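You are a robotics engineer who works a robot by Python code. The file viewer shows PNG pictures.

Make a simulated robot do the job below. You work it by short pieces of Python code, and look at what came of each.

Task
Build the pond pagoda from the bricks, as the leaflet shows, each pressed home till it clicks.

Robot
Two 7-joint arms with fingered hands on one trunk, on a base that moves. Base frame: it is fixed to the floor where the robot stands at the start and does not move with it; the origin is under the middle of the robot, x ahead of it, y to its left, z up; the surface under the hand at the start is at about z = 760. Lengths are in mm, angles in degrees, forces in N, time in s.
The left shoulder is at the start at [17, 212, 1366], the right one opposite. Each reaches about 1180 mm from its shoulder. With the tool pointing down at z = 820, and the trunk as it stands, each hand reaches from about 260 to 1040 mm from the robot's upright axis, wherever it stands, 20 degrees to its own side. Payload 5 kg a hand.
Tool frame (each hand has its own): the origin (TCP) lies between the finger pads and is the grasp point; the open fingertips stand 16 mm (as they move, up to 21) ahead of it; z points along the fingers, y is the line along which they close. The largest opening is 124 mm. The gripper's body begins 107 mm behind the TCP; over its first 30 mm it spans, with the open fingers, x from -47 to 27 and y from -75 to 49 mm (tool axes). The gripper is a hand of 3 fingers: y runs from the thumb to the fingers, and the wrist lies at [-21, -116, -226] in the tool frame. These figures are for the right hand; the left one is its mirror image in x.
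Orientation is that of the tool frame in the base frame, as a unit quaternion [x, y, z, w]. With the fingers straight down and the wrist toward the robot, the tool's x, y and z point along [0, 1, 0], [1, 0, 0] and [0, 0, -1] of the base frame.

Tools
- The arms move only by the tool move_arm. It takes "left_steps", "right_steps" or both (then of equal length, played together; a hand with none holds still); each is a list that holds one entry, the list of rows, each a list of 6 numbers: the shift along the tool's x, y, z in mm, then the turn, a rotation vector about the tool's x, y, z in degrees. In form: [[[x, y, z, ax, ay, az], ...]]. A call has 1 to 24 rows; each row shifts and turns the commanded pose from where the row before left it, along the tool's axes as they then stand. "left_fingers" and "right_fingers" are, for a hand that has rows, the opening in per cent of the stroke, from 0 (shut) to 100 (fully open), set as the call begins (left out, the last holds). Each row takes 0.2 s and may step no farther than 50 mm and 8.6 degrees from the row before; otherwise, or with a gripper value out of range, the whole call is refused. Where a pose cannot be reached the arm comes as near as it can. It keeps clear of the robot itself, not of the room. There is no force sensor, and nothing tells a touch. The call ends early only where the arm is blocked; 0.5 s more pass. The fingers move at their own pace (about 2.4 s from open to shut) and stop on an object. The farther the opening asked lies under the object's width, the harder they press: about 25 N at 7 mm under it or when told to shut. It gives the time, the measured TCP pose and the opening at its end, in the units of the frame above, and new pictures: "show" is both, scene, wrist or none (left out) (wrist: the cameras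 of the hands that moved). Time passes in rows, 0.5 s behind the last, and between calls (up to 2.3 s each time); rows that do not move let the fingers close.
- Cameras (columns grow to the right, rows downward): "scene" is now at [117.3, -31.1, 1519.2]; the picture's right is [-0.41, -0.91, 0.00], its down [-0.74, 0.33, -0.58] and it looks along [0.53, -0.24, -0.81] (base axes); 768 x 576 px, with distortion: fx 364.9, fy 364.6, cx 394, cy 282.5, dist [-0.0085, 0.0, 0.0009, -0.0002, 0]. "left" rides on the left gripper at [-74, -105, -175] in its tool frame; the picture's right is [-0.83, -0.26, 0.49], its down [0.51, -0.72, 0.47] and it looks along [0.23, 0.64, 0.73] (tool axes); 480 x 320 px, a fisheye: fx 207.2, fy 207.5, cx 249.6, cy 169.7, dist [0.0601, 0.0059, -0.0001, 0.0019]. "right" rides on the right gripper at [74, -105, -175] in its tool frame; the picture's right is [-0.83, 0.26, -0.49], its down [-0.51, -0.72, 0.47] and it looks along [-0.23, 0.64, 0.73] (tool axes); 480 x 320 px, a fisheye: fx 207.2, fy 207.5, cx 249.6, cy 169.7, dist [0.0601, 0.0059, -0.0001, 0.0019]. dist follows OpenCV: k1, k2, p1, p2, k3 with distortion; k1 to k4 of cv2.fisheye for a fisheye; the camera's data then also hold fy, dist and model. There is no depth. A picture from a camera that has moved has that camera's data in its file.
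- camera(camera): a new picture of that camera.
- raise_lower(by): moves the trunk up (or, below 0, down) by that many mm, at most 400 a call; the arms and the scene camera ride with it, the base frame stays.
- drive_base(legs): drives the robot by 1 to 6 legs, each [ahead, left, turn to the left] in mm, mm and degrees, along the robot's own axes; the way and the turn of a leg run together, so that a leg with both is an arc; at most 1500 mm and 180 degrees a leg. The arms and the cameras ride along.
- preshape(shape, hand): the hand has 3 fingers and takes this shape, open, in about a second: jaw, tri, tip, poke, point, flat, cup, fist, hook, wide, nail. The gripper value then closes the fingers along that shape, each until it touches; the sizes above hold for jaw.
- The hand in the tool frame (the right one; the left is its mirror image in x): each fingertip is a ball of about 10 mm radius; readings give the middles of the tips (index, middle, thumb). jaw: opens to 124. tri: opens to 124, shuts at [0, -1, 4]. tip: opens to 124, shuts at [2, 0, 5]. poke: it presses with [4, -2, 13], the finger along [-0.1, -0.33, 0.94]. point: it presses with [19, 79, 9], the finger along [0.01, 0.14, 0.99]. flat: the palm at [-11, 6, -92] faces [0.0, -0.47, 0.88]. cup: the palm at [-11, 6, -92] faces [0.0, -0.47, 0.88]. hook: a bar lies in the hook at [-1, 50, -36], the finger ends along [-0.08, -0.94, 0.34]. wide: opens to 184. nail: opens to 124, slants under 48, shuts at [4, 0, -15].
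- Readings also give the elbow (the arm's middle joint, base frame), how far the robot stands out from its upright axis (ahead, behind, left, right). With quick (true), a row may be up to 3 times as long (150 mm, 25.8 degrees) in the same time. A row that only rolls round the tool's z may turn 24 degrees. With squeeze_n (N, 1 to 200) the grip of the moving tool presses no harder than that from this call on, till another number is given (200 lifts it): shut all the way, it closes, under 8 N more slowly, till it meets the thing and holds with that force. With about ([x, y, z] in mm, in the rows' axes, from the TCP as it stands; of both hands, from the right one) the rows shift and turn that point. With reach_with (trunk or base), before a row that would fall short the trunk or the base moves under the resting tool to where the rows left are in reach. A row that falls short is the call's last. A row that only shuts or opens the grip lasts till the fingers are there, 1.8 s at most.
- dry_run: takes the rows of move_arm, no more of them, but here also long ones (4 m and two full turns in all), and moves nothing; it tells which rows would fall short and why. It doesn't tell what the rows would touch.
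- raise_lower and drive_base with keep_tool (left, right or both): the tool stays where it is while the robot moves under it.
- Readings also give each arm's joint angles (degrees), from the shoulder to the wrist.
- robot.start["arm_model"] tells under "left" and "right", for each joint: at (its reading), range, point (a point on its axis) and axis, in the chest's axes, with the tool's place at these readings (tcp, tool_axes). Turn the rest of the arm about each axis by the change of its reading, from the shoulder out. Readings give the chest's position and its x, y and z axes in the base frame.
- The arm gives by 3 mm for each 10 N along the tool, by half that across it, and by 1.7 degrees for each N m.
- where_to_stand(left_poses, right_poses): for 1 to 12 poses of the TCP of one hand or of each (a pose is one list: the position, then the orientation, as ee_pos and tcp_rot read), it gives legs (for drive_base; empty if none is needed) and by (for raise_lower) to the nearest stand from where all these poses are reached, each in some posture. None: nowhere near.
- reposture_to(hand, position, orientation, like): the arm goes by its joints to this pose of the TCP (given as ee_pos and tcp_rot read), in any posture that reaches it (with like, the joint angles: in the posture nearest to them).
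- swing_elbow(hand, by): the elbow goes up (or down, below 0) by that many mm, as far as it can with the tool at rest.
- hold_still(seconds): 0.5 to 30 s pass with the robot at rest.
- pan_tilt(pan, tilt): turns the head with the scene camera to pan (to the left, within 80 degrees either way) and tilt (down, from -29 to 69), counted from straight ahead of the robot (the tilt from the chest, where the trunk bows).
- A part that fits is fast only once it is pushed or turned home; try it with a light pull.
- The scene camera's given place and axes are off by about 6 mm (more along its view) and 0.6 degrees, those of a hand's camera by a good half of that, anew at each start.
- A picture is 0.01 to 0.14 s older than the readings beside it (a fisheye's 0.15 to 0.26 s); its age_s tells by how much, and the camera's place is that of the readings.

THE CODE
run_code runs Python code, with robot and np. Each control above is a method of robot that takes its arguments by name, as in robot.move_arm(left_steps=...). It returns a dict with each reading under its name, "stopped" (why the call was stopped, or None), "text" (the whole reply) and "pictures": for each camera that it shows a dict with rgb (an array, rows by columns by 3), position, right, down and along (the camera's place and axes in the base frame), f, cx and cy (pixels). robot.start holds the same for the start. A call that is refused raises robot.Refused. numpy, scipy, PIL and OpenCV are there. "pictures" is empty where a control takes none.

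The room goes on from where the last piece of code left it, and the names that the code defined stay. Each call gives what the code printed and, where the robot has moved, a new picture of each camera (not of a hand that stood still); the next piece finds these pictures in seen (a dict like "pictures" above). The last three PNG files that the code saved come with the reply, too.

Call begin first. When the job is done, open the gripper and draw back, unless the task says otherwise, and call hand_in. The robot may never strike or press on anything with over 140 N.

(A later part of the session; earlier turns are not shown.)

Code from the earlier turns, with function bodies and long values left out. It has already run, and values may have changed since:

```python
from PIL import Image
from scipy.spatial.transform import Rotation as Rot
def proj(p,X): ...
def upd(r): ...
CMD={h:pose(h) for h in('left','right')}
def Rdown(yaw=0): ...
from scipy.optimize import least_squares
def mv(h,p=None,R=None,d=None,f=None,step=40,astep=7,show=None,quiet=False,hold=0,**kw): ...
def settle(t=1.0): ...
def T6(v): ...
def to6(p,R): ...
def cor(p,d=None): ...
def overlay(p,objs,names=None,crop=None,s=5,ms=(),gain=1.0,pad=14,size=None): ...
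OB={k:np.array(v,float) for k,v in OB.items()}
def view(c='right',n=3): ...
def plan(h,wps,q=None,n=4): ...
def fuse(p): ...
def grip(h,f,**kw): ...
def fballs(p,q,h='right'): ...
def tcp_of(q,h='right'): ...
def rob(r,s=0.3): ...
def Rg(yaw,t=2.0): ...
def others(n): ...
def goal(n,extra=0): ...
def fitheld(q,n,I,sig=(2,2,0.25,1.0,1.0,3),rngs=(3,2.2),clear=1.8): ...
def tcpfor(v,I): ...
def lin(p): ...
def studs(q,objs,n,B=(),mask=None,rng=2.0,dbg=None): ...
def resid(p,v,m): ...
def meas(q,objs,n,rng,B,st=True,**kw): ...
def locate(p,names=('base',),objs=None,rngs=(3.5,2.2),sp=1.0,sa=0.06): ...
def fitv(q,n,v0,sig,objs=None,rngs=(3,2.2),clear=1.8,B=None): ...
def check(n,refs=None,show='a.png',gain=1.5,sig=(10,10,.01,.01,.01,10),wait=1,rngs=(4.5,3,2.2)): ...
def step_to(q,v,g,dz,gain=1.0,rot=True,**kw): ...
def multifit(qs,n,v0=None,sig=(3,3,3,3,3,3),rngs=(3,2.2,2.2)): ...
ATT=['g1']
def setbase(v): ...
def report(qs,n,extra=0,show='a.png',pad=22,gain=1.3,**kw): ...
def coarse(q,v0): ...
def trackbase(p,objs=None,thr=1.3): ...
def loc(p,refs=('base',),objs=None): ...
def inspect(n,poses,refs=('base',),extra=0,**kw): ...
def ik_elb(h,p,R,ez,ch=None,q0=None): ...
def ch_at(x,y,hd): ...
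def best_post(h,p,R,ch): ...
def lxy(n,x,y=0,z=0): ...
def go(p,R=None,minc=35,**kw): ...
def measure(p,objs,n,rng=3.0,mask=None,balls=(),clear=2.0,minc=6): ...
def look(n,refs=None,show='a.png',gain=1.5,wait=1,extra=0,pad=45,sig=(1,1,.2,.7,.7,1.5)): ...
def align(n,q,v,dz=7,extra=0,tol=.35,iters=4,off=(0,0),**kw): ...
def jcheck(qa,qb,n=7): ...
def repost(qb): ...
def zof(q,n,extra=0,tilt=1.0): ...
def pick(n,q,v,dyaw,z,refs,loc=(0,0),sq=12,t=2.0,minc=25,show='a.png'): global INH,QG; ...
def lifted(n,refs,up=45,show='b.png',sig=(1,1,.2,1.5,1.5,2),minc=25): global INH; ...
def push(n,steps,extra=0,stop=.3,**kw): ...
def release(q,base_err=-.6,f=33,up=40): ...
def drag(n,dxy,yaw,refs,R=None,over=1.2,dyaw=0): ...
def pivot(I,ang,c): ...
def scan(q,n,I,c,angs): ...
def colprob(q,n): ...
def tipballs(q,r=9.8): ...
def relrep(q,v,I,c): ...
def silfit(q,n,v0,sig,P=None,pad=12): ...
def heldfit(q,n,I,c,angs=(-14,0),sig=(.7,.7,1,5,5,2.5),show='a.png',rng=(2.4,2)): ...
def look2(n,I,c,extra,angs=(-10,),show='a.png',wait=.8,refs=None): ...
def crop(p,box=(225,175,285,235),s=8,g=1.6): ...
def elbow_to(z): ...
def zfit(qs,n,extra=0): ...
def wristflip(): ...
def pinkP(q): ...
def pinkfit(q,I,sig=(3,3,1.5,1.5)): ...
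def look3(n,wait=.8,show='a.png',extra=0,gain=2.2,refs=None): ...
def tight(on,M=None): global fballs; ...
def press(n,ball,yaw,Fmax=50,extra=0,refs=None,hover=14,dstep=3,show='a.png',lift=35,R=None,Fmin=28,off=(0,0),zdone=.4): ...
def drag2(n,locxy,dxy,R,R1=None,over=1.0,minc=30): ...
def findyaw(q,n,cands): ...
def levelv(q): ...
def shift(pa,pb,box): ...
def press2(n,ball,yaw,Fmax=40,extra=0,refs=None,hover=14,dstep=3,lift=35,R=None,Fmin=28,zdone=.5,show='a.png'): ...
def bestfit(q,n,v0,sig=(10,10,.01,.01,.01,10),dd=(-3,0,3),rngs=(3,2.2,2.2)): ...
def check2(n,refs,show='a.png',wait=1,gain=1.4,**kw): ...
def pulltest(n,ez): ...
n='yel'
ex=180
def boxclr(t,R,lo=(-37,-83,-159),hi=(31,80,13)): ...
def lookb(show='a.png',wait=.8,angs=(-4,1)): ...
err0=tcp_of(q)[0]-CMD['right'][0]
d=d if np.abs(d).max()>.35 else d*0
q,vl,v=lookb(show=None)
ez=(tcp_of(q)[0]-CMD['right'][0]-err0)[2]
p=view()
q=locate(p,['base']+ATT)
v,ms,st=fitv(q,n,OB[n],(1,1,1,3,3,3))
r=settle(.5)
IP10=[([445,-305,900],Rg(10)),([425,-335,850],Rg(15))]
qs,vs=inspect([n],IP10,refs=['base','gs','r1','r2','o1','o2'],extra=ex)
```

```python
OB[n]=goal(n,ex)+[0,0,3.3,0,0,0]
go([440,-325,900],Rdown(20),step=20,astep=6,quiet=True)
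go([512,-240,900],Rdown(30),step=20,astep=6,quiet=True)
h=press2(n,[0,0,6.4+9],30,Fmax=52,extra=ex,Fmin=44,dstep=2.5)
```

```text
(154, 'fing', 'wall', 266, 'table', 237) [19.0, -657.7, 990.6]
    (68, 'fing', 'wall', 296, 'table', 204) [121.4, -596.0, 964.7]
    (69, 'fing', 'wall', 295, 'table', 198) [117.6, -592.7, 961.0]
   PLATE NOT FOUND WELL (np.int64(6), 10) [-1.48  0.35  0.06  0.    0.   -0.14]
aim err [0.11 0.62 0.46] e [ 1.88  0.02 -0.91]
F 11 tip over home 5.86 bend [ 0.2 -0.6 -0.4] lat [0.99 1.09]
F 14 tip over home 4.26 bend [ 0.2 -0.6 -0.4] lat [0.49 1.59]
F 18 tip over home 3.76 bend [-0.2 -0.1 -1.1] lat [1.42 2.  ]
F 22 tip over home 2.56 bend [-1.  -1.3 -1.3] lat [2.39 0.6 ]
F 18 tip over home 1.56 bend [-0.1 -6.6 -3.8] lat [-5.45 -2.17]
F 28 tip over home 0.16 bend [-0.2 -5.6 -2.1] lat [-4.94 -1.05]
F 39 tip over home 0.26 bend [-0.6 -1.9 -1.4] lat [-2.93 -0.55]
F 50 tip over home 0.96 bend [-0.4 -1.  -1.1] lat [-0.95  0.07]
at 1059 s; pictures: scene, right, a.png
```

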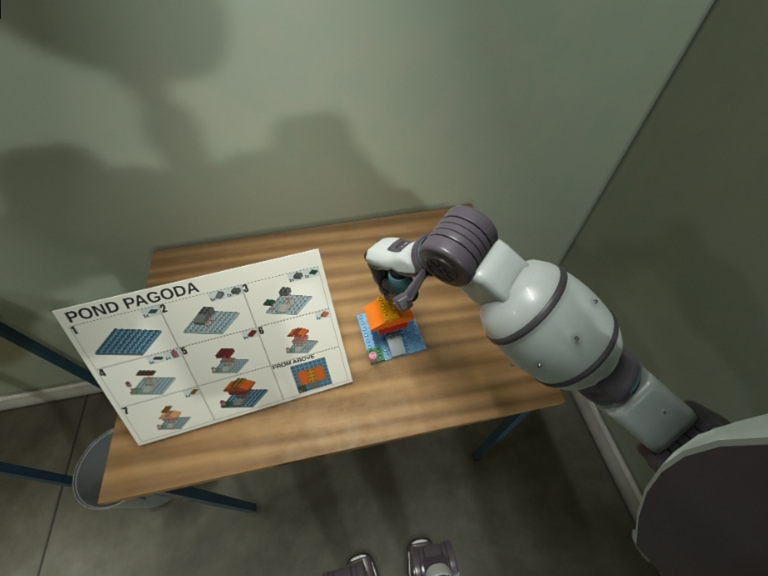

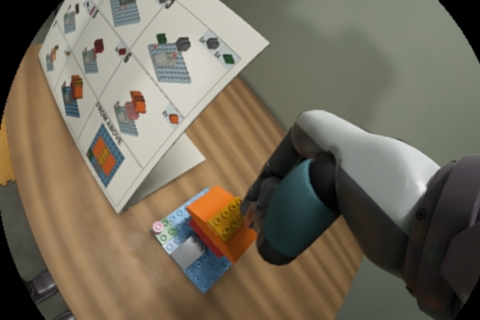

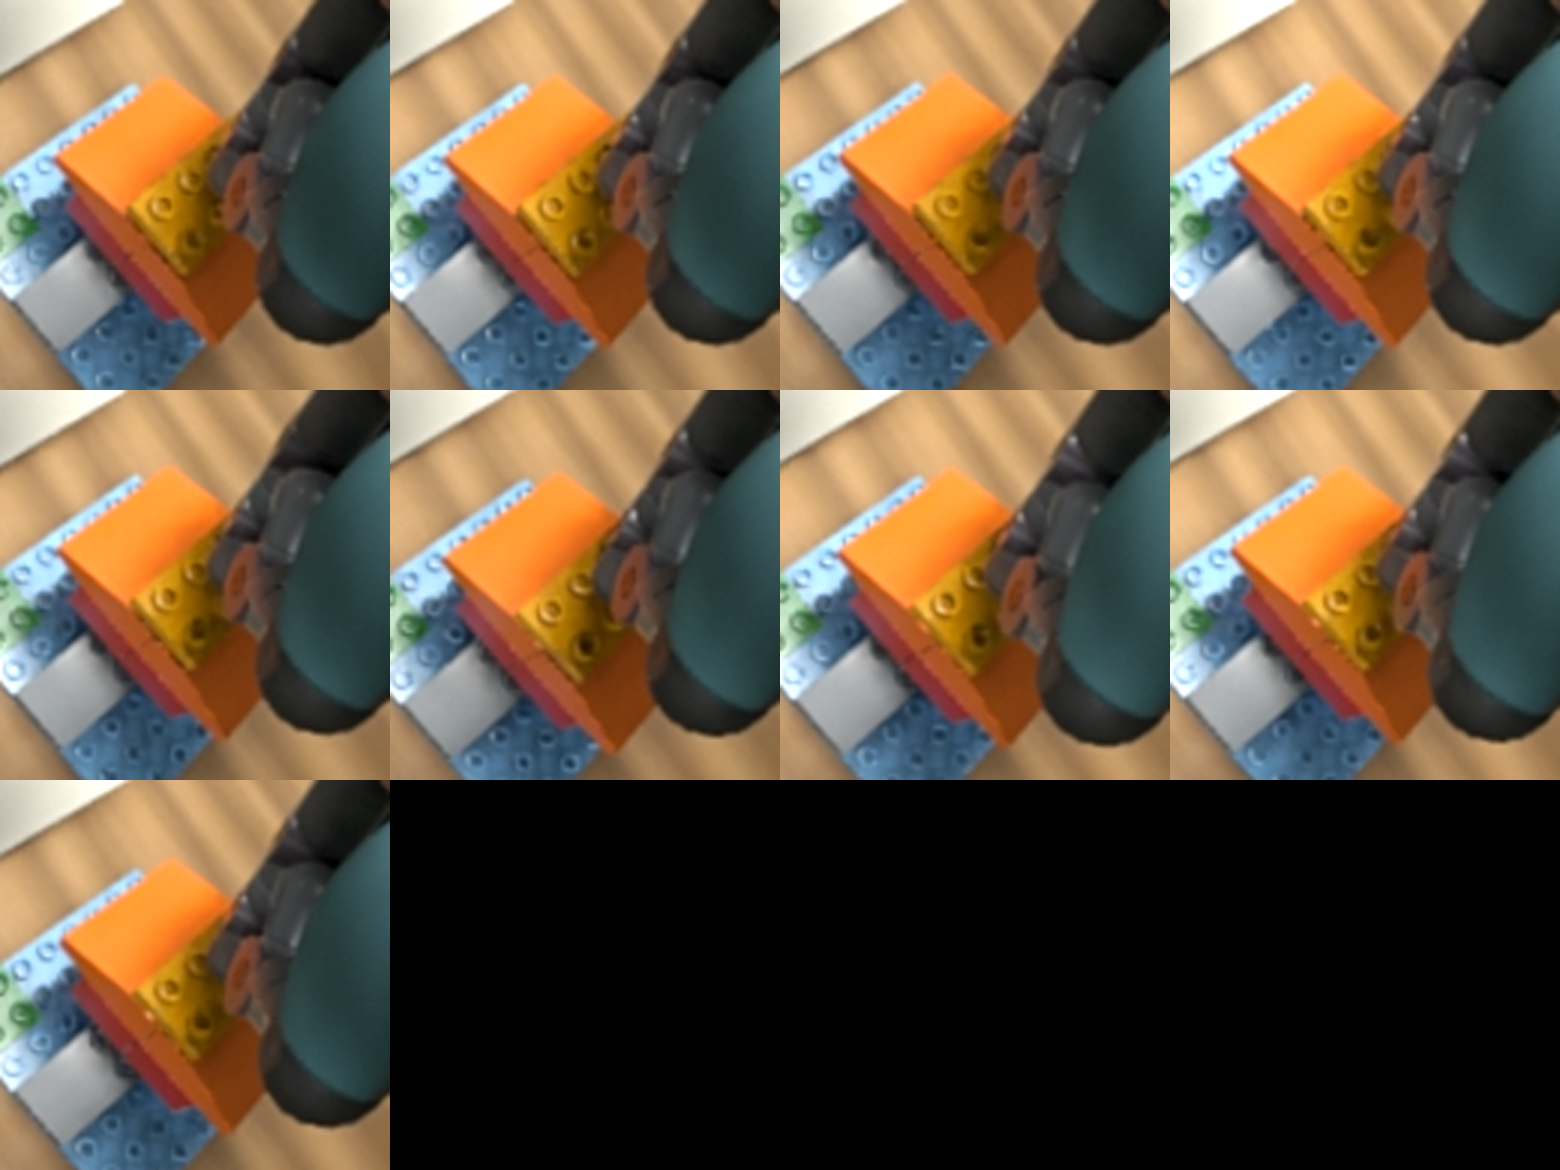

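```python
def findbase(p,refs=('base','gs','o1','o2','r1','r2','green')):
    """re-find the whole build by its plate, from several starts"""
    q=cor(fuse(p)); lin(q); b0=OB['base'].copy(); best=None; sav={k:v.copy() for k,v in OB.items()}
    for dx in(-6,0,6):
        for dy in(-6,0,6):
            OB.update({k:v.copy() for k,v in sav.items()}); setbase(b0+[dx,dy,0,0,0,0])
            v,ms,st=fitv(q,'base',OB['base'],(10,10,.01,.01,.01,5),rngs=(3.2,2.2),clear=1.4)
            sc=sum((m['w'].repeat(2 if 'si' in m else 1)*np.exp(-(resid(q,v,m)/.3)**2)).sum()*(2 if 'si' in m else 1) for m in ms)
            if best is None or sc>best[0]: best=(sc,v,st)
    OB.update(sav); v=best[1]; v[2:5]=b0[2:5]; print('base',v,v-b0,best[0],best[2]); setbase(v)
ATT.append(n); OB[n]=goal(n,ex)+[0,0,1,0,0,0]
go([445,-305,905],Rg(10),step=20,astep=6,quiet=True); go(*IP10[1],step=20,quiet=True); settle(1); p=view(); findbase(p)
qs,vs=inspect([n],IP10[::-1],refs=['base','gs','r1','r2','o1','o2'],extra=ex); zfit(qs,n,ex); print(OB['base'])
```

```text
(149, 'fing', 'wall', 304, 'table', 227) [19.4, -619.6, 965.9]
    (169, 'fing', 'wall', 266, 'table', 224) [-31.9, -658.1, 994.4]
base [ 505.19 -236.04  761.51    0.      0.      5.12] [-5.76 -3.41  0.    0.    0.   -0.31] 54.096990612562124 [('E', 21, 0.08), ('S', 20, 0.2)]
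   PLATE NOT FOUND WELL (np.int64(6), 17) [ 0.39  0.13 -0.23 -0.   -0.   -0.03]
   PLATE NOT FOUND WELL (np.int64(6), 13) [-1.15  0.28 -0.03 -0.   -0.    0.55]
[(array([ 0.3 , -0.26, -0.71]), [('base', 21, 0.05), ('baseS', 19, 0.26), ('gs', 13, 0.11), ('gsS', 2, 0.56), ('r1', 3, 0.3), ('r2', 2, 1.0), ('o1', 30, 0.92), ('o2', 41, 0.58)]), (array([ 0.83, -0.26,  0.61]), [('base', 16, 0.12), ('baseS', 13, 0.21), ('gs', 4, 0.25), ('r1', 8, 0.5), ('r2', 8, 0.78), ('o1', 25, 0.55), ('o2', 31, 0.62)])]
yel off goal [   2.91    0.03   -0.55   -3.87   -1.73 -361.35] [(5, 0.16), (7, 0.29), (11, 0.43), (3, 0.6)]
   yel z over home -0.25 [(6, 0.25), (5, 0.37)]
   yel z over home 3.99 [(13, 0.87), (4, 0.1)]
[ 505.19 -236.04  761.51    0.      0.      5.12]
at 1065 s; pictures: scene, right, a.png
```

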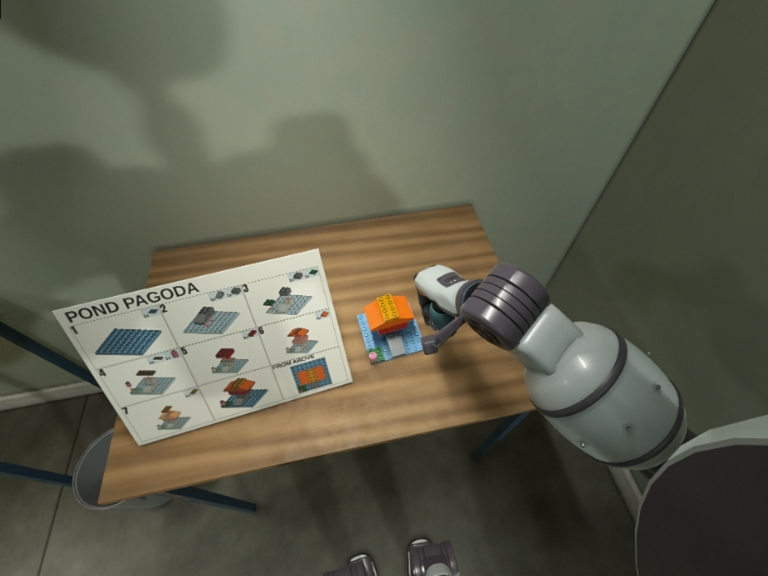

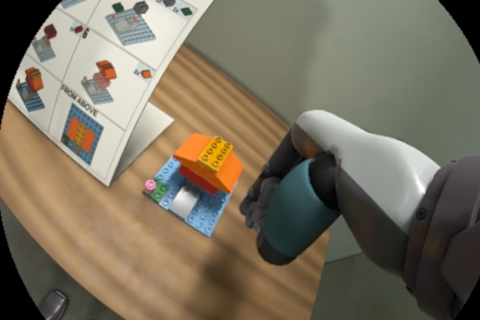

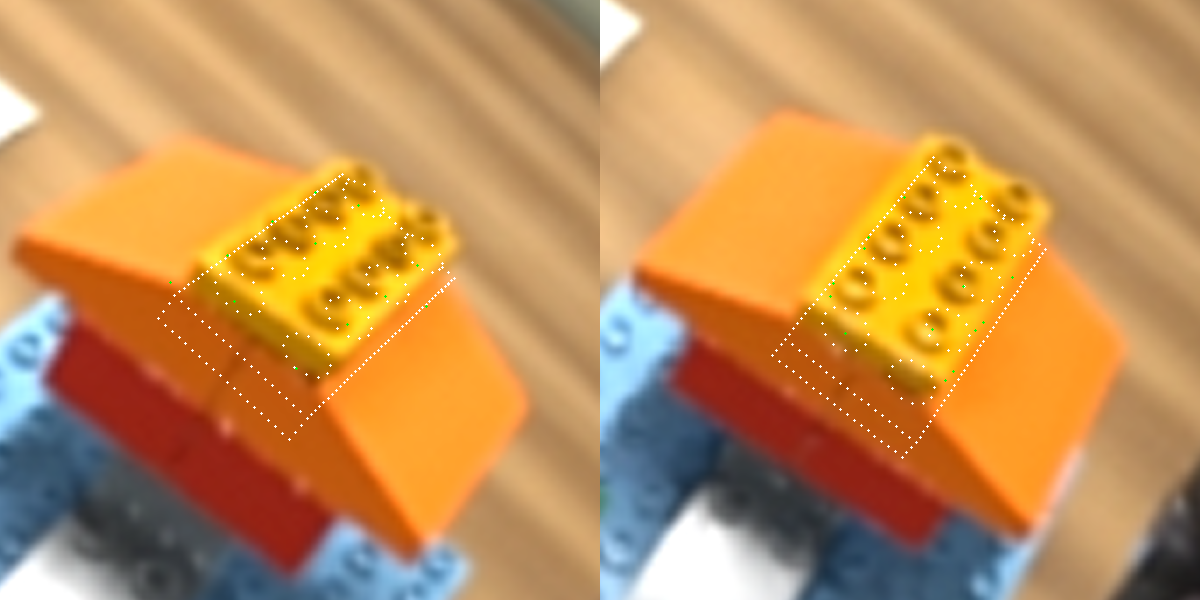

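```python
OB[n]=goal(n,ex)
qb=[locate(q_['src'] if 'src' in q_ else q_,['base','gs','green']) if False else q_ for q_ in qs]
pp=[]
for P_,R_ in (([425,-335,850],Rg(15)),([400,-345,800],Rg(15))):
    mv('right',P_,R_,quiet=True,step=20); settle(1); pp.append(view())
qb=[locate(p,['base','gs','green']) for p in pp]; print([(q['e'],q['stat']) for q in qb])
Image.fromarray(np.hstack([overlay(q,OB,['base','gs','g1','g2','brown','r1','r2','o1','o2','yel'],size=900,pad=8,gain=1.3) for q in qb])).save('a.png')
Image.fromarray(np.hstack([overlay(q,OB,['base','o1','o2'],size=900,pad=8,gain=1.6) if False else crop(q,b,s=8,g=1.5) for q,b in zip(qb,((145,85,265,205),(150,45,270,165)))])).save('b.png')
```

```text
[(array([ 0.03, -0.27, -0.04, -0.  ,  0.  , -0.01]), [('base', 22, 0.05), ('baseS', 18, 0.18), ('gs', 12, 0.11), ('gsS', 2, 0.44), ('green', 5, 0.16), ('greenS', 2, 0.25)]), (array([-0.97,  0.42, -0.32,  0.01,  0.02,  0.  ]), [('base', 20, 0.08), ('baseS', 22, 0.19), ('gs', 18, 0.07), ('gsS', 2, 0.26), ('green', 7, 0.21), ('greenS', 1, 0.28)])]
at 1070 s; pictures: scene, right, a.png, b.png
```

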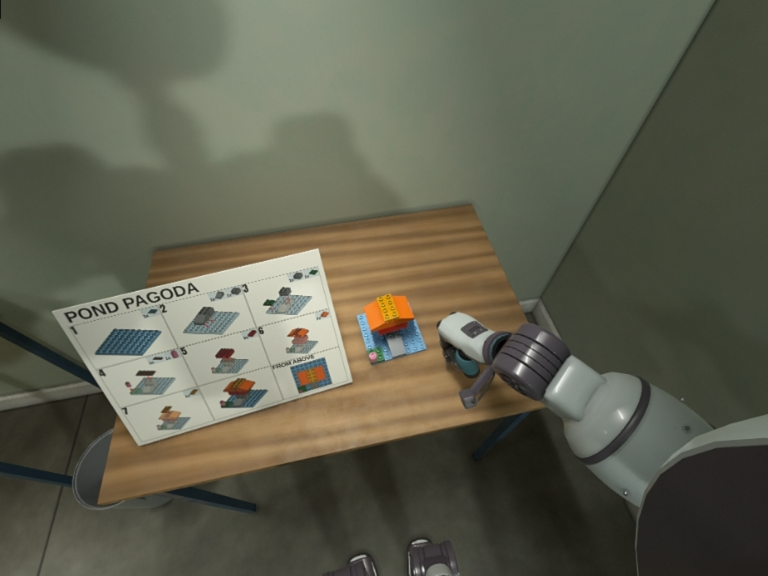

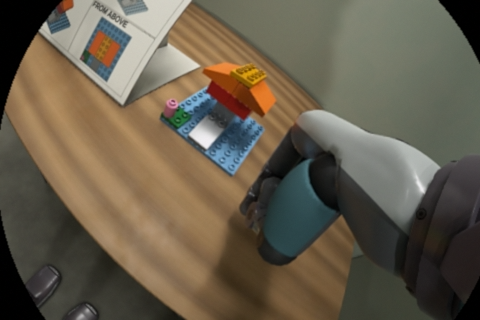

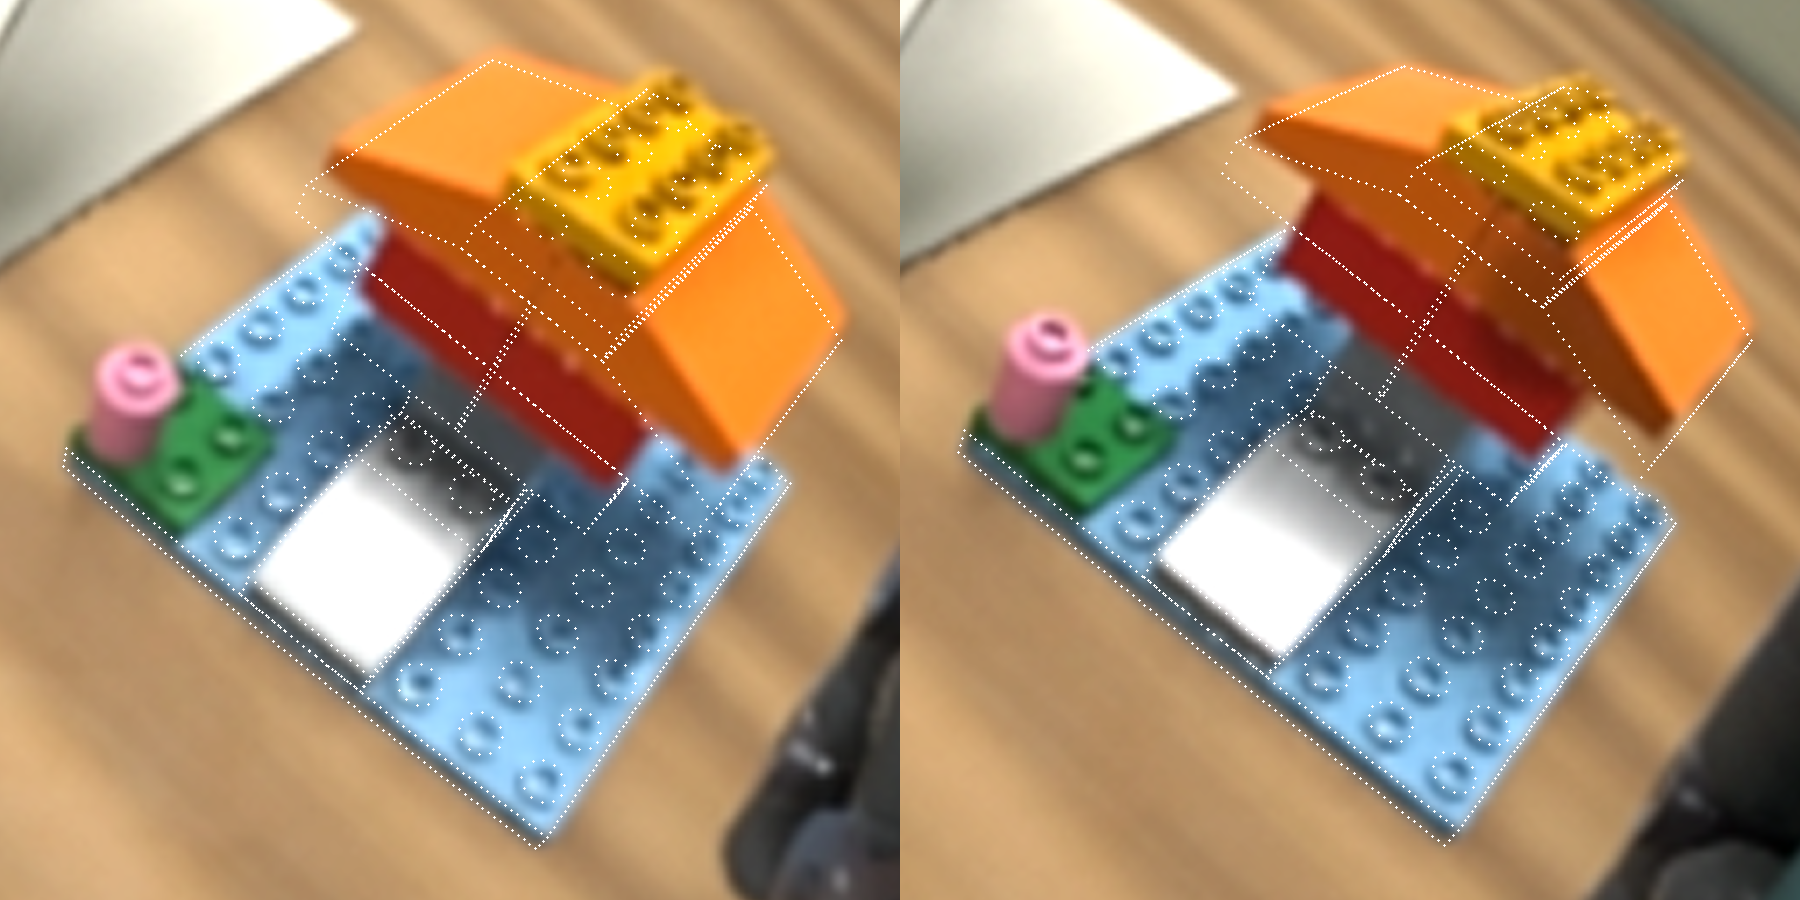

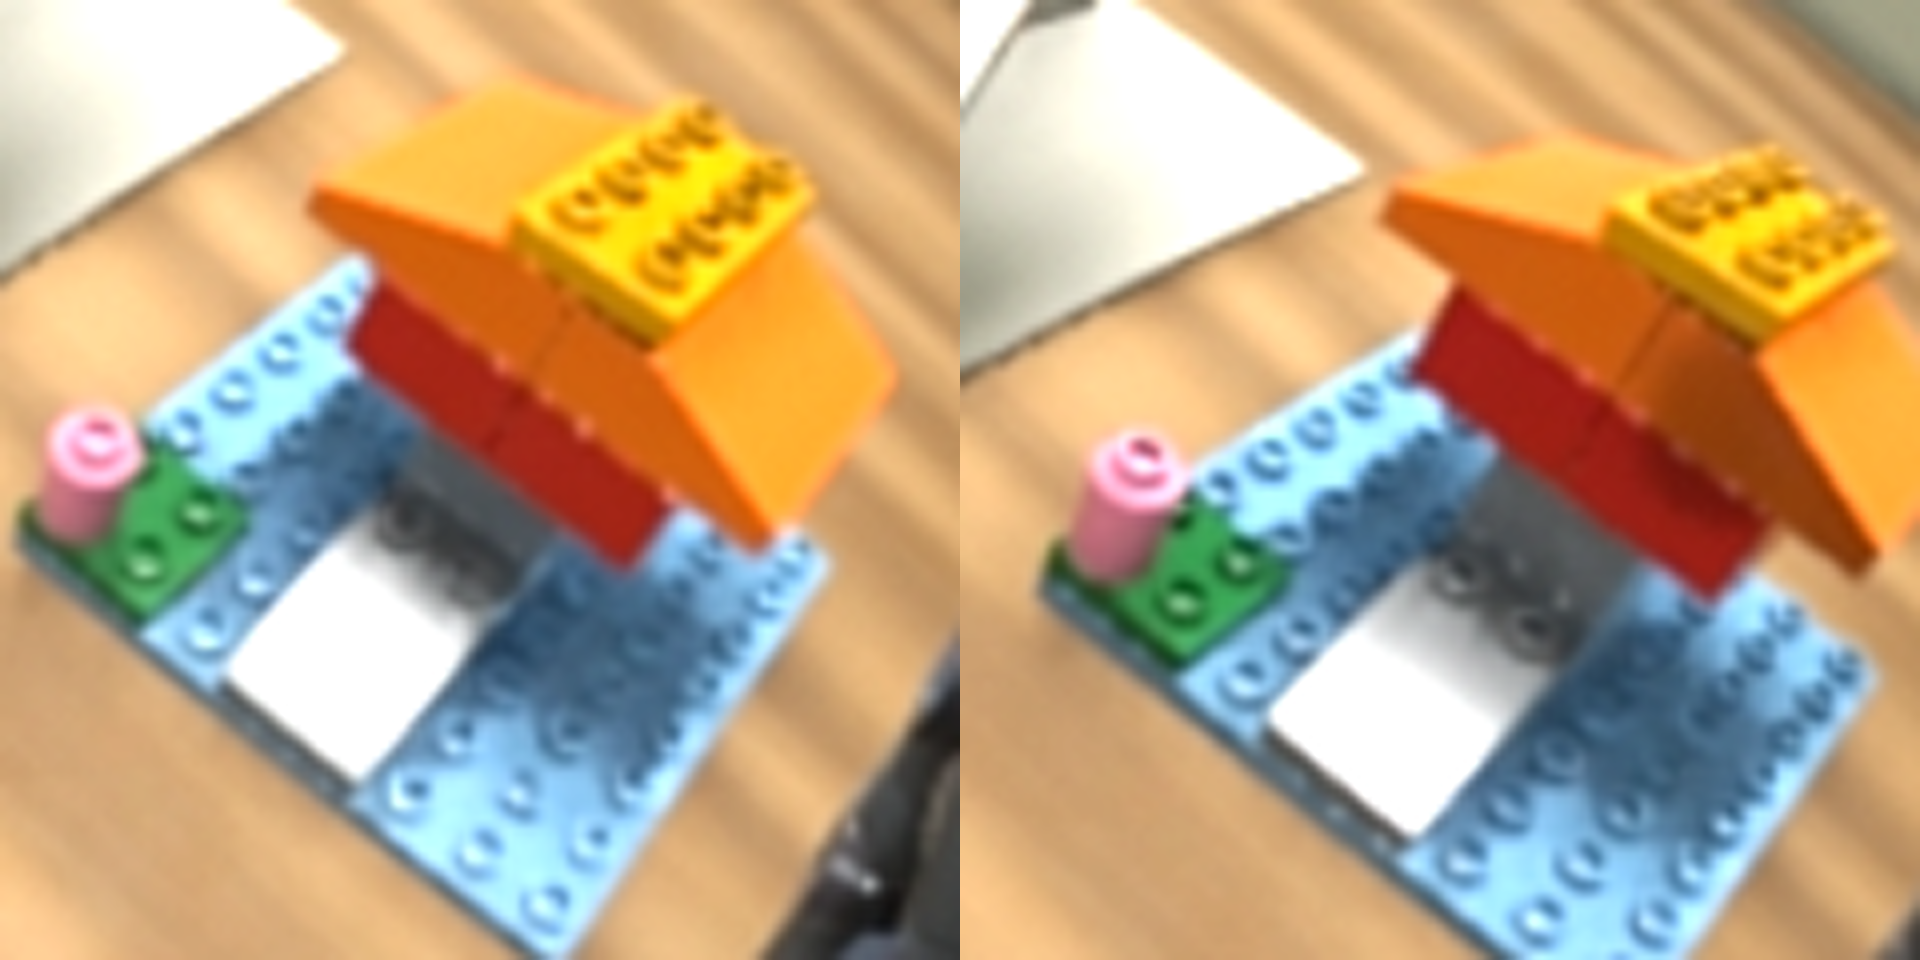

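```python
for P_,R_ in (([430,-400,800],Rg(45)),([500,-390,800],Rg(80)),([560,-385,800],Rg(110))):
    go(P_,R_,quiet=True,step=20); settle(1); pp.append(view())
qb=[locate(p,['base','gs','green'],sp=1.5) for p in pp]; print([(q['e'][:3],q['stat']) for q in qb[2:]])
def cropat(q,X,half=45,s=8,g=1.6):
    u=np.ravel(proj(q,np.array([X],float)))[:2]; x0=int(np.clip(u[0]-half,0,480-2*half)); y0=int(np.clip(u[1]-half,0,320-2*half)); return crop(q,(x0,y0,x0+2*half,y0+2*half),s=s,g=g)
C=lxy('base',0,0,45)
Image.fromarray(np.hstack([cropat(q,C,half=45,s=7,g=1.9) for q in qb[2:]])).save('b.png')
Image.fromarray(np.hstack([overlay(q,OB,['gs','g1','g2','brown','r1','o1','yel'],size=640,pad=8,gain=1.7) for q in qb[2:]])).save('a.png')
```

```text
(202, 'fing', 'wall', 152, 'table', 204) [23.4, -772.0, 1127.4]
    (177, 'fing', 'wall', 182, 'table', 207) [127.4, -743.1, 1100.9]
    (181, 'fing', 'wall', 216, 'table', 207) [224.7, -683.4, 1080.0]
[(array([-0.6 ,  0.42,  1.04]), [('base', 19, 0.08), ('baseS', 23, 0.15), ('gs', 12, 0.22), ('gsS', 2, 0.16), ('green', 1, 0.1), ('greenS', 2, 0.19)]), (array([-0.92,  0.13, -0.21]), [('base', 21, 0.04), ('baseS', 16, 0.11), ('gs', 12, 0.06), ('gsS', 1, 0.07), ('greenS', 3, 0.12)]), (array([-0.39,  0.51,  0.19]), [('base', 24, 0.08), ('baseS', 13, 0.16), ('gs', 17, 0.07), ('gsS', 1, 0.38), ('green', 1, 0.37), ('greenS', 1, 0.64)])]
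at 1078 s; pictures: scene, right, b.png, a.png
```

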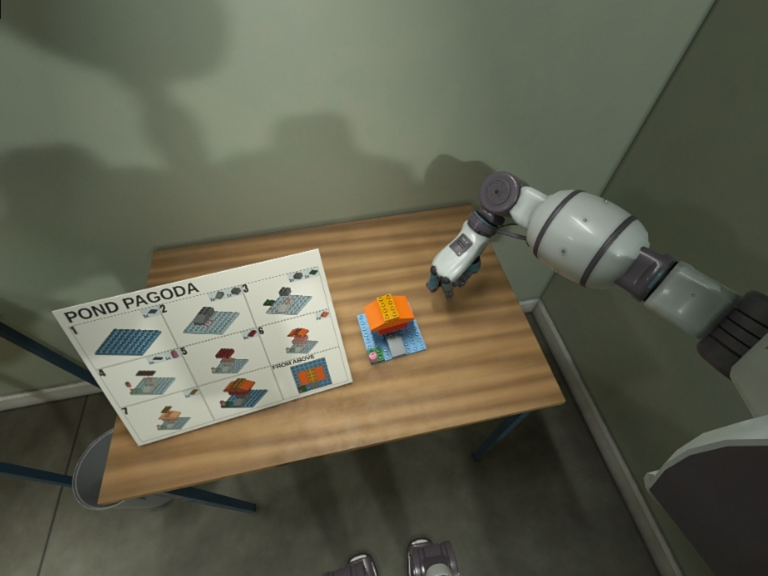

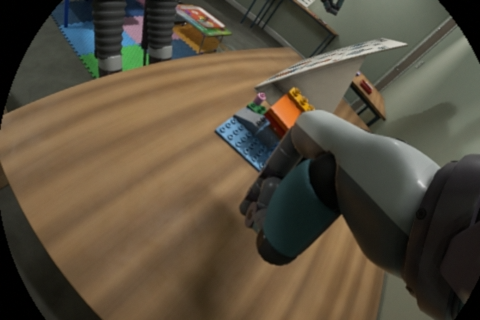

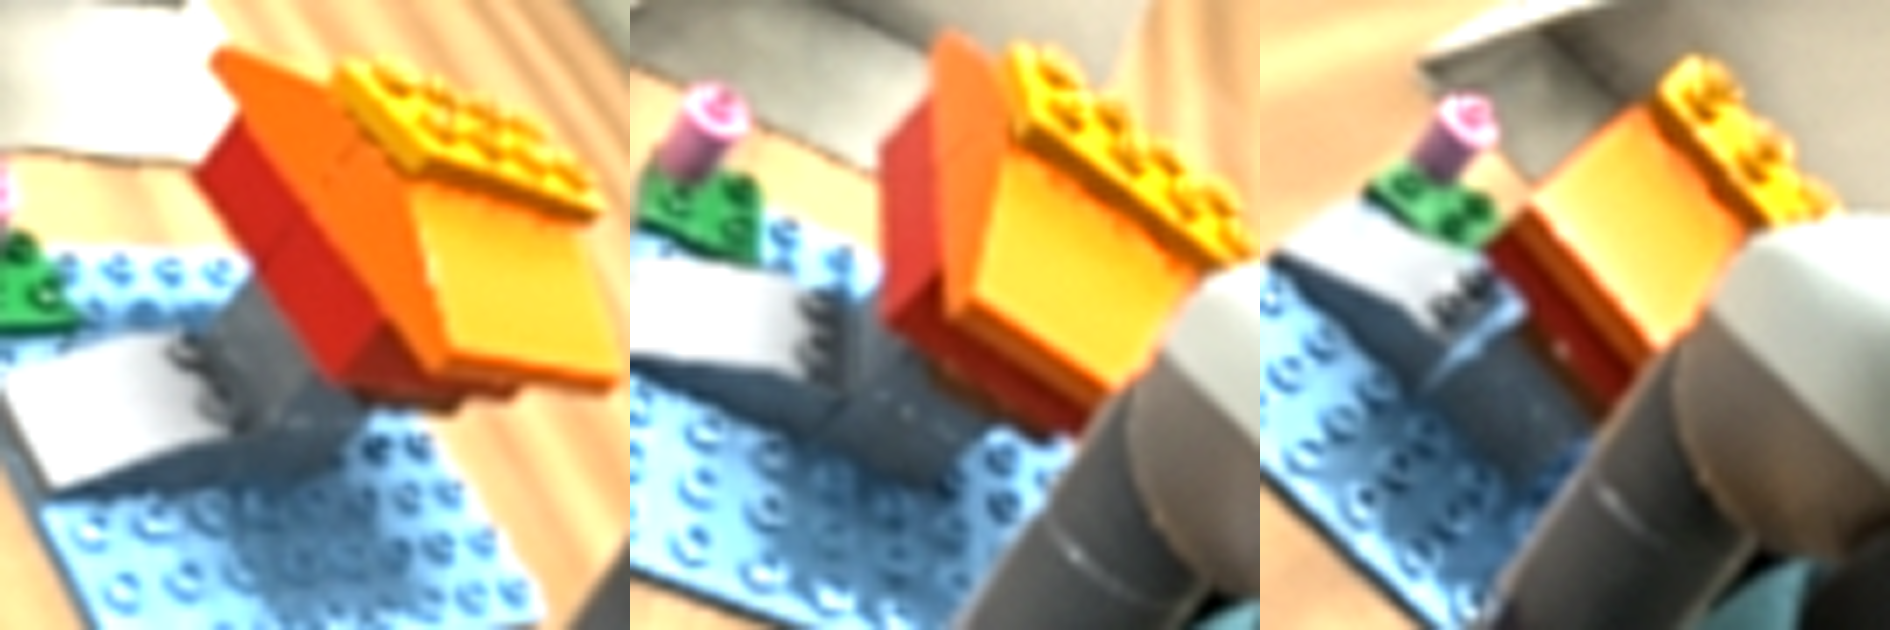

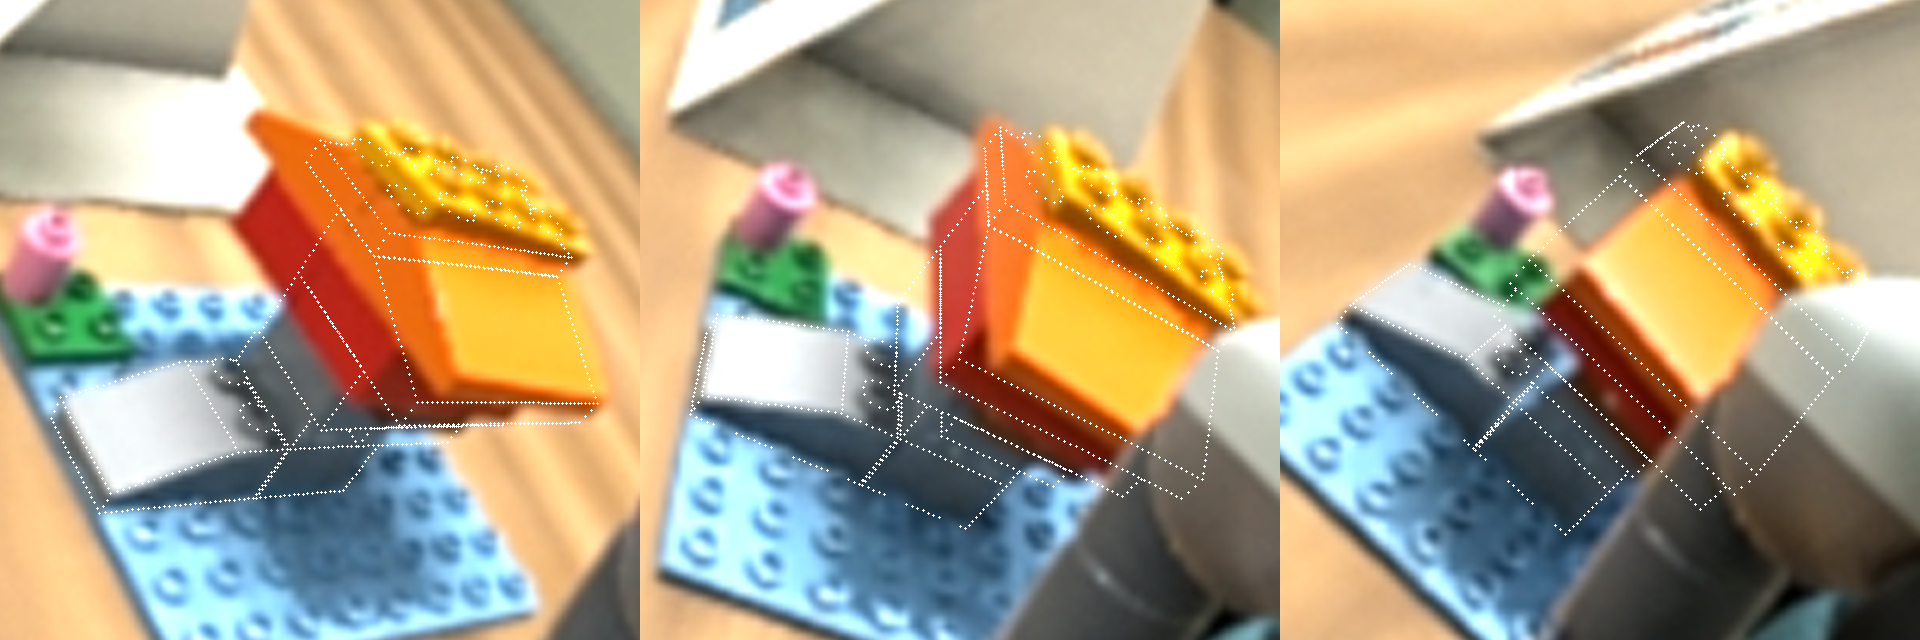

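```python
GRP=['g1','g2','brown','r1','r2','o1','o2']
HOME={k:OB[k].copy() for k in OB}
def leaned(w,names=GRP+['yel']):
    """w: shift (3) and rotation vector (3, deg) in plate axes, about the middle of g1's underside"""
    b=OB['base']; Rb=Rot.from_euler('z',b[5],degrees=True); c=b[:3]+[0,0,6.4]; D=Rb*Rot.from_rotvec(np.radians(w[3:6]))*Rb.inv(); o=dict(OB)
    for k in names:
        p,R=T6(goal(k,EXT.get(k,0))); o[k]=to6(c+Rb.apply(w[:3])+D.apply(p-c),D*R)
    return o
EXT={'green':-90,'brown':-180,'yel':180}
def leanfit(qb,w0,use=('r1','r2','o1','o2','g1','g2'),rngs=(4,3,2.2,2.2),yz=3):
    w=np.array(w0,float)
    for rng in rngs:
        o=leaned(w); o['yel']=o['yel']+[0,0,yz,0,0,0]; M=[(q,m) for q in qb for k in use for m in meas(q,o,k,rng,fballs(q,q),minc=4)]
        def f(w):
            o=leaned(w,use); return np.r_[rob(np.concatenate([resid(q,o[m['n']],m) for q,m in M]),.3 if rng<3 else .8)*2,(w-w0)/5]
        w=least_squares(f,w,max_nfev=15).x
    o=leaned(w); r=np.concatenate([resid(q,o[m['n']],m) for q,m in M]); print('lean',w,'n',len(r),'med',np.median(np.abs(r)).round(2)); return w,o
for a in (5,7):
    w,o=leanfit(qb[:4],[0,0,16*np.sin(np.radians(a)),0,a,0])
OBs=dict(OB); OB.update(o)
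for z0 in (0,3):
    vy,M=multifit(qb[:4],'yel',v0=o['yel']+[0.12*z0,0,z0,0,0,0],sig=(2,2,3,3,3,3))
    pr,Rr=T6(o['yel']); py,Ry=T6(vy); print('yellow on roof: shift',Rr.inv().apply(py-pr),'rot',np.degrees((Rr.inv()*Ry).as_rotvec()),[(len(m['w']),round(float(np.median(np.abs(resid(q,vy,m)))),2)) for q,m in M])
Image.fromarray(np.hstack([overlay(q,{**o,'yel':vy},['g1','g2','brown','r1','o1','yel'],size=640,pad=8,gain=1.7) for q in (qb[1],qb[3],qb[4])])).save('a.png')
OB.update(OBs)
```

```text
lean [-0.65  0.01  2.36 -1.56  7.06  0.2 ] n 585 med 0.12
lean [-0.65  0.01  2.36 -1.56  7.06  0.2 ] n 585 med 0.12
yellow on roof: shift [ 0.22 -0.09  1.03] rot [ 3.32 -0.78  0.75] [(13, 0.1), (8, 0.22), (12, 0.07), (7, 0.15), (9, 0.08), (4, 0.05), (11, 0.17), (7, 0.32)]
yellow on roof: shift [-3.16  1.41  0.24] rot [ 5.12  0.98 -3.64] [(12, 0.09), (7, 0.23), (9, 0.06), (5, 0.1), (6, 0.22), (3, 0.33), (5, 0.16), (4, 0.37)]
at 1078 s; pictures: a.png
```

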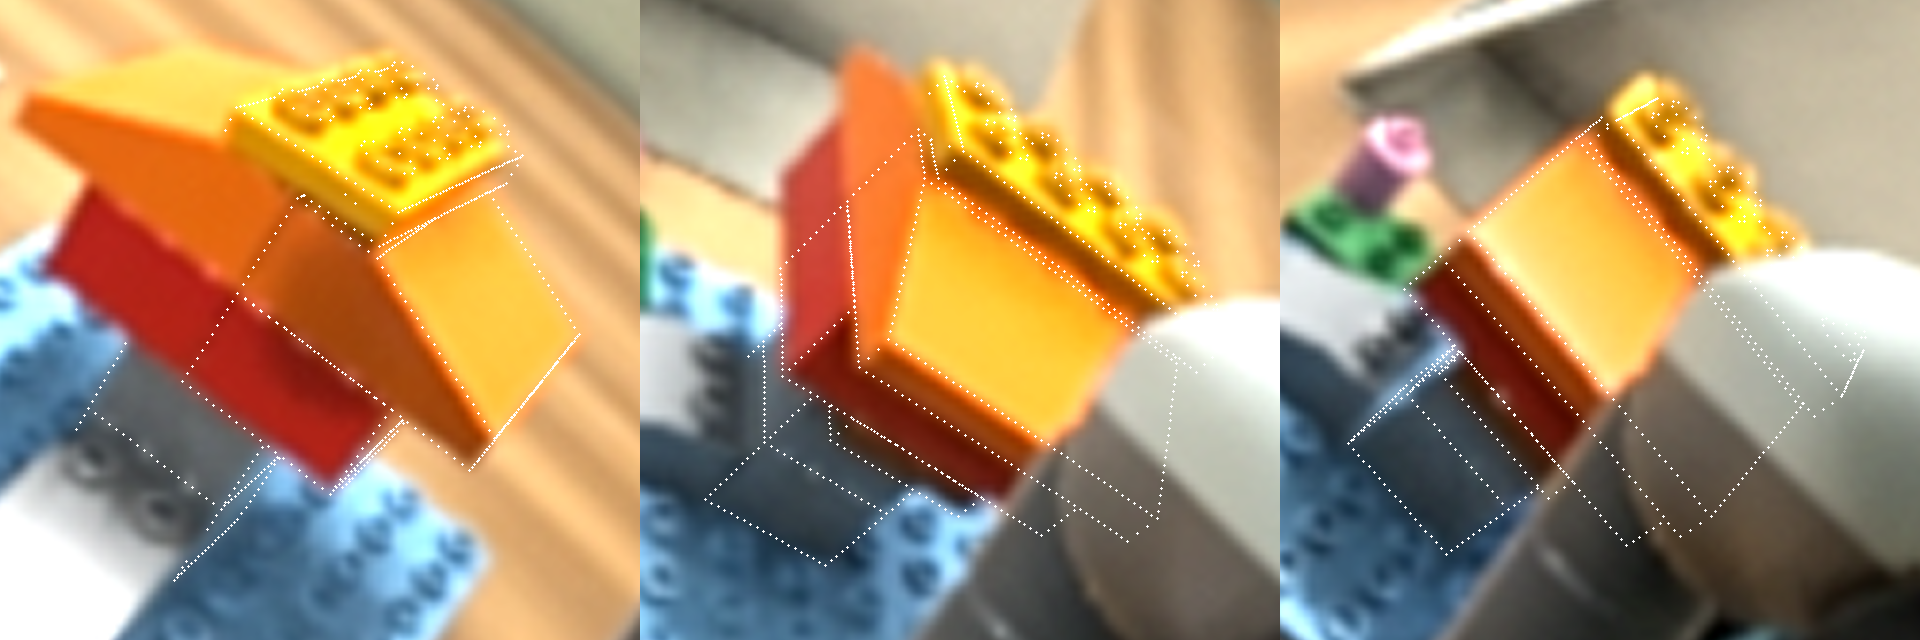

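```python
W0=w.copy()
def towerpose(w,loc=(1.0,0,81)):
    b=OB['base']; Rb=Rot.from_euler('z',b[5],degrees=True); c=b[:3]+[0,0,6.4]; D=Rb*Rot.from_rotvec(np.radians(w[3:6]))*Rb.inv()
    return c+Rb.apply(w[:3])+D.apply(Rb.apply(loc)),D*Rg(b[5])
tg,Rt=towerpose(W0); th,Rh=towerpose(W0,(1,0,81+42)); print(tg,th)
go([560,-385,900],Rg(80),step=25,quiet=True)
go([530,-350,915],Rg(25),step=25,quiet=True)
elbow_to(1020)
r=upd(robot.preshape(shape='tri',hand='right')); r=grip('right',0,squeeze_n=25); r=settle(1); print('shut',r['right_fingertips'])
r=grip('right',66,squeeze_n=10); r=settle(.5); print(r['right_width'],r['right_fingertips'])
plan('right',[(th+[0,0,15],Rh),(tg,Rt),towerpose(W0*0)])
```

```text
[ 515.24 -232.9   850.51] [ 520.28 -231.29  892.17]
    (177, 'fing', 'wall', 188, 'table', 283) [178.4, -735.4, 1124.5]
    (184, 'fing', 'wall', 193, 'table', 277) [117.6, -732.1, 1083.6]
elbow [17.8, 45.4, -21.1, 127.3, 36.3, -70.8, 17.0] [91.8, -686.5, 1025.4] [-0.2  1.5  2.5]
shut [[12.7, 3.9, 3.4], [-13.9, 2.4, 2.5], [-0.2, -3.4, 1.3]]
79.9 [[13.0, 49.7, 5.0], [-12.7, 50.9, 4.8], [-0.1, -51.8, 3.0]]
[ 520.28 -231.29  907.17] q [ 26.  26. -34. 127.  12. -96.  37.] e 0.0 elb [ 156. -547.  949.] end (78, 'hand', 'wall', 277, 'table', 177) worst (78, 'hand')
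[ 515.24 -232.9   850.51] q [ 22.  27. -35. 123.   9. -89.  37.] e 0.0 elb [ 126. -554.  943.] end (78, 'hand', 'wall', 282, 'table', 176) worst (77, 'hand')
[ 506.18 -235.96  848.91] q [ 17.  29. -35. 126.   4. -81.  40.] e 0.0 elb [  88. -571.  943.] end (84, 'hand', 'wall', 295, 'table', 172) worst (79, 'hand')
at 1091 s; pictures: scene, right
```

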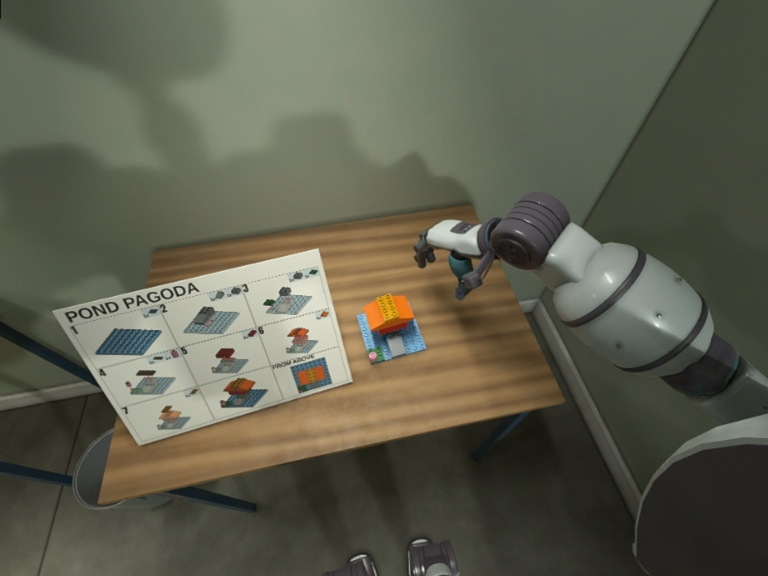

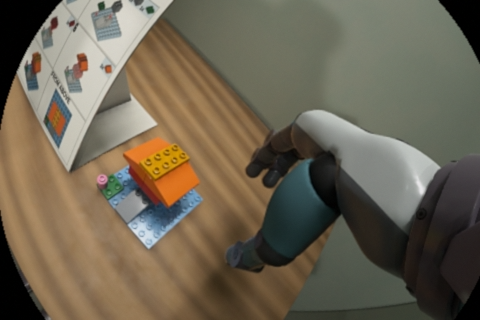

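```python
go(th+[0,0,15],Rh,step=20,astep=5,quiet=True)
go(th,Rh,step=8,quiet=True)
WC=W0.copy()
def looklean(w0,show='a.png',wait=.8,fit=True,yz=2):
    settle(wait); p=view(); o=leaned(w0); o['yel']=o['yel']+[0,0,yz,0,0,0]
    q=locate(p,['base','gs','green'],o,sp=1.5); t,R=tcp_of(q); w=w0
    if fit: w,o=leanfit([q],w0,rngs=(3,2.2),yz=yz)
    tp,Rp=towerpose(w); print('tcp-cmd',t-CMD['right'][0],'e',q['e'][:3],q['stat'],'\n  tcp vs grip pose',Rp.inv().apply(t-tp),np.degrees((Rp.inv()*R).as_rotvec()),'w',p['r']['right_width'])
    if show: Image.fromarray(overlay(q,o,['base','r2','o1','o2','yel'],size=900,pad=10,gain=1.4)).save(show)
    return q,w
q,w=looklean(W0)
```

```text
(77, 'hand', 'wall', 277, 'table', 178) [155.8, -551.4, 949.8]
    (77, 'hand', 'wall', 277, 'table', 173) [151.5, -548.5, 946.2]
lean [-1.25  0.53  4.6  -0.85  7.37  0.25] n 70 med 0.05
tcp-cmd [-1.39 -0.38  2.64] e [-0.18  0.01  0.11] [('base', 21, 0.04), ('baseS', 11, 0.2), ('gs', 13, 0.06), ('green', 4, 0.26), ('greenS', 2, 0.08)] 
  tcp vs grip pose [  0.73  -0.06 -42.31] [-0.53 -1.03 -0.03] w 79.7
at 1095 s; pictures: scene, right, a.png
```

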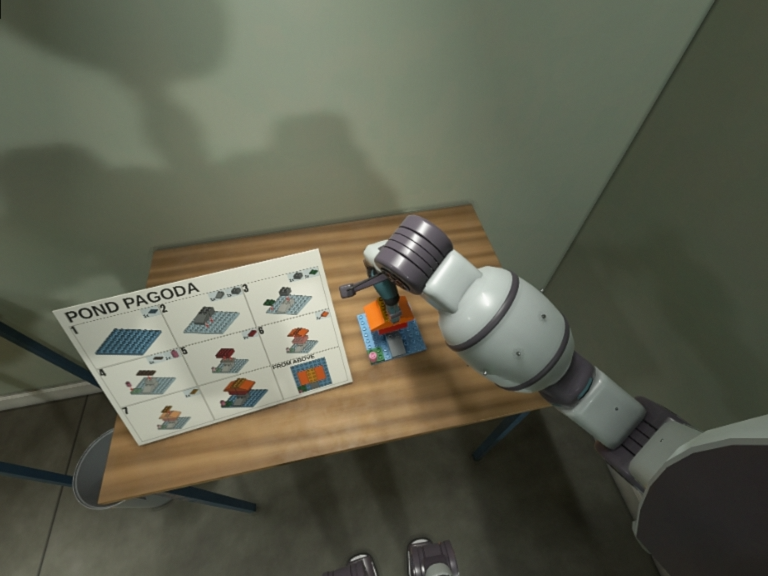

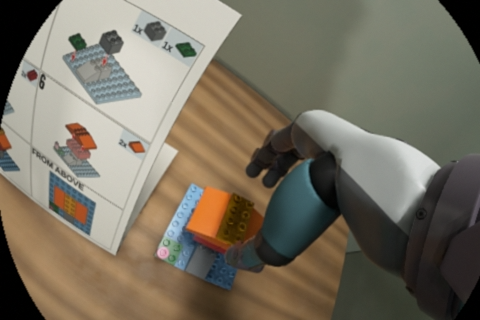

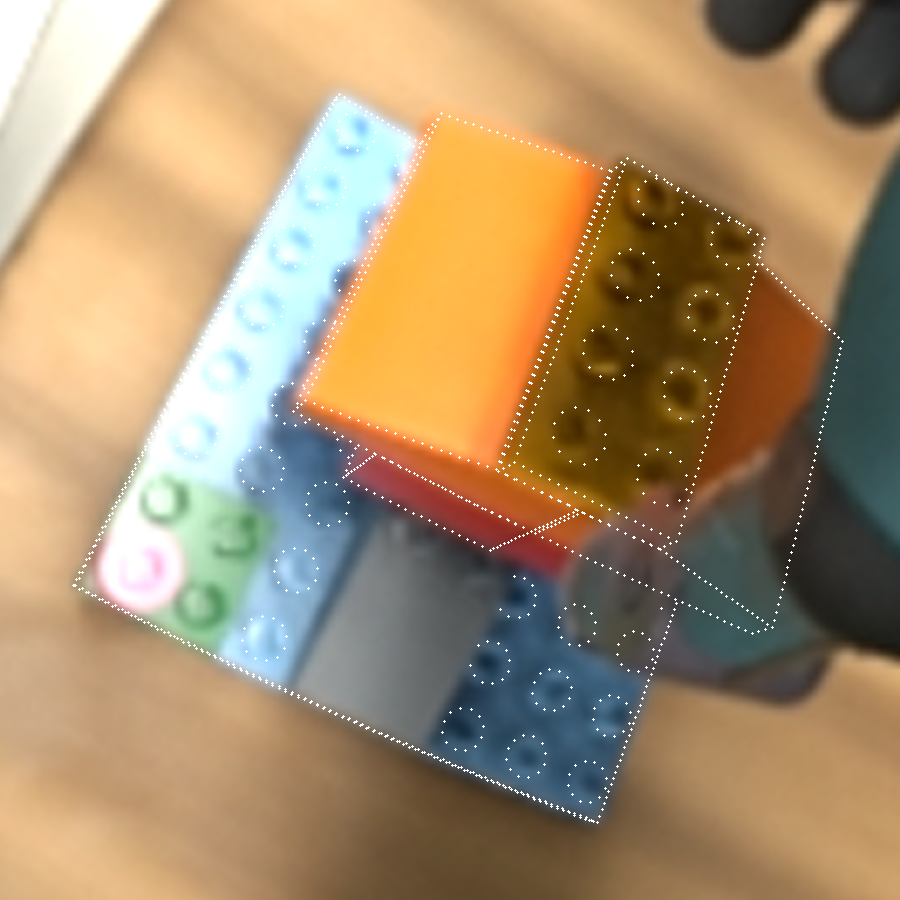

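```python
err=tcp_of(q)[0]-CMD['right'][0]
tm,_=towerpose(W0,(1,0,81+15)); go(tm-err,Rt,step=7,quiet=True); q,w=looklean(W0,fit=False,show=None); err=tcp_of(q)[0]-CMD['right'][0]
go(tg-err,Rt,step=5,quiet=True); q,w=looklean(W0,fit=False); err=tcp_of(q)[0]-CMD['right'][0]
```

```text
(76, 'hand', 'wall', 279, 'table', 182) [137.1, -553.3, 942.9]
tcp-cmd [-1.5  -0.65  2.83] e [-1.02 -0.26 -0.16] [('base', 31, 0.03), ('baseS', 8, 0.15), ('gs', 18, 0.09), ('green', 6, 0.33), ('greenS', 1, 0.13)] 
  tcp vs grip pose [ -0.27   0.37 -15.16] [-0.24 -0.28 -0.08] w 79.7
    (76, 'hand', 'wall', 281, 'table', 175) [126.4, -553.7, 940.2]
tcp-cmd [-1.61  0.05  2.37] e [-0.64 -0.05  0.34] [('base', 29, 0.04), ('baseS', 9, 0.23), ('gs', 19, 0.07), ('green', 6, 0.32), ('greenS', 1, 0.11)] 
  tcp vs grip pose [ 0.72 -0.    0.44] [-0.21 -0.27 -0.1 ] w 79.7
at 1099 s; pictures: scene, right, a.png
```

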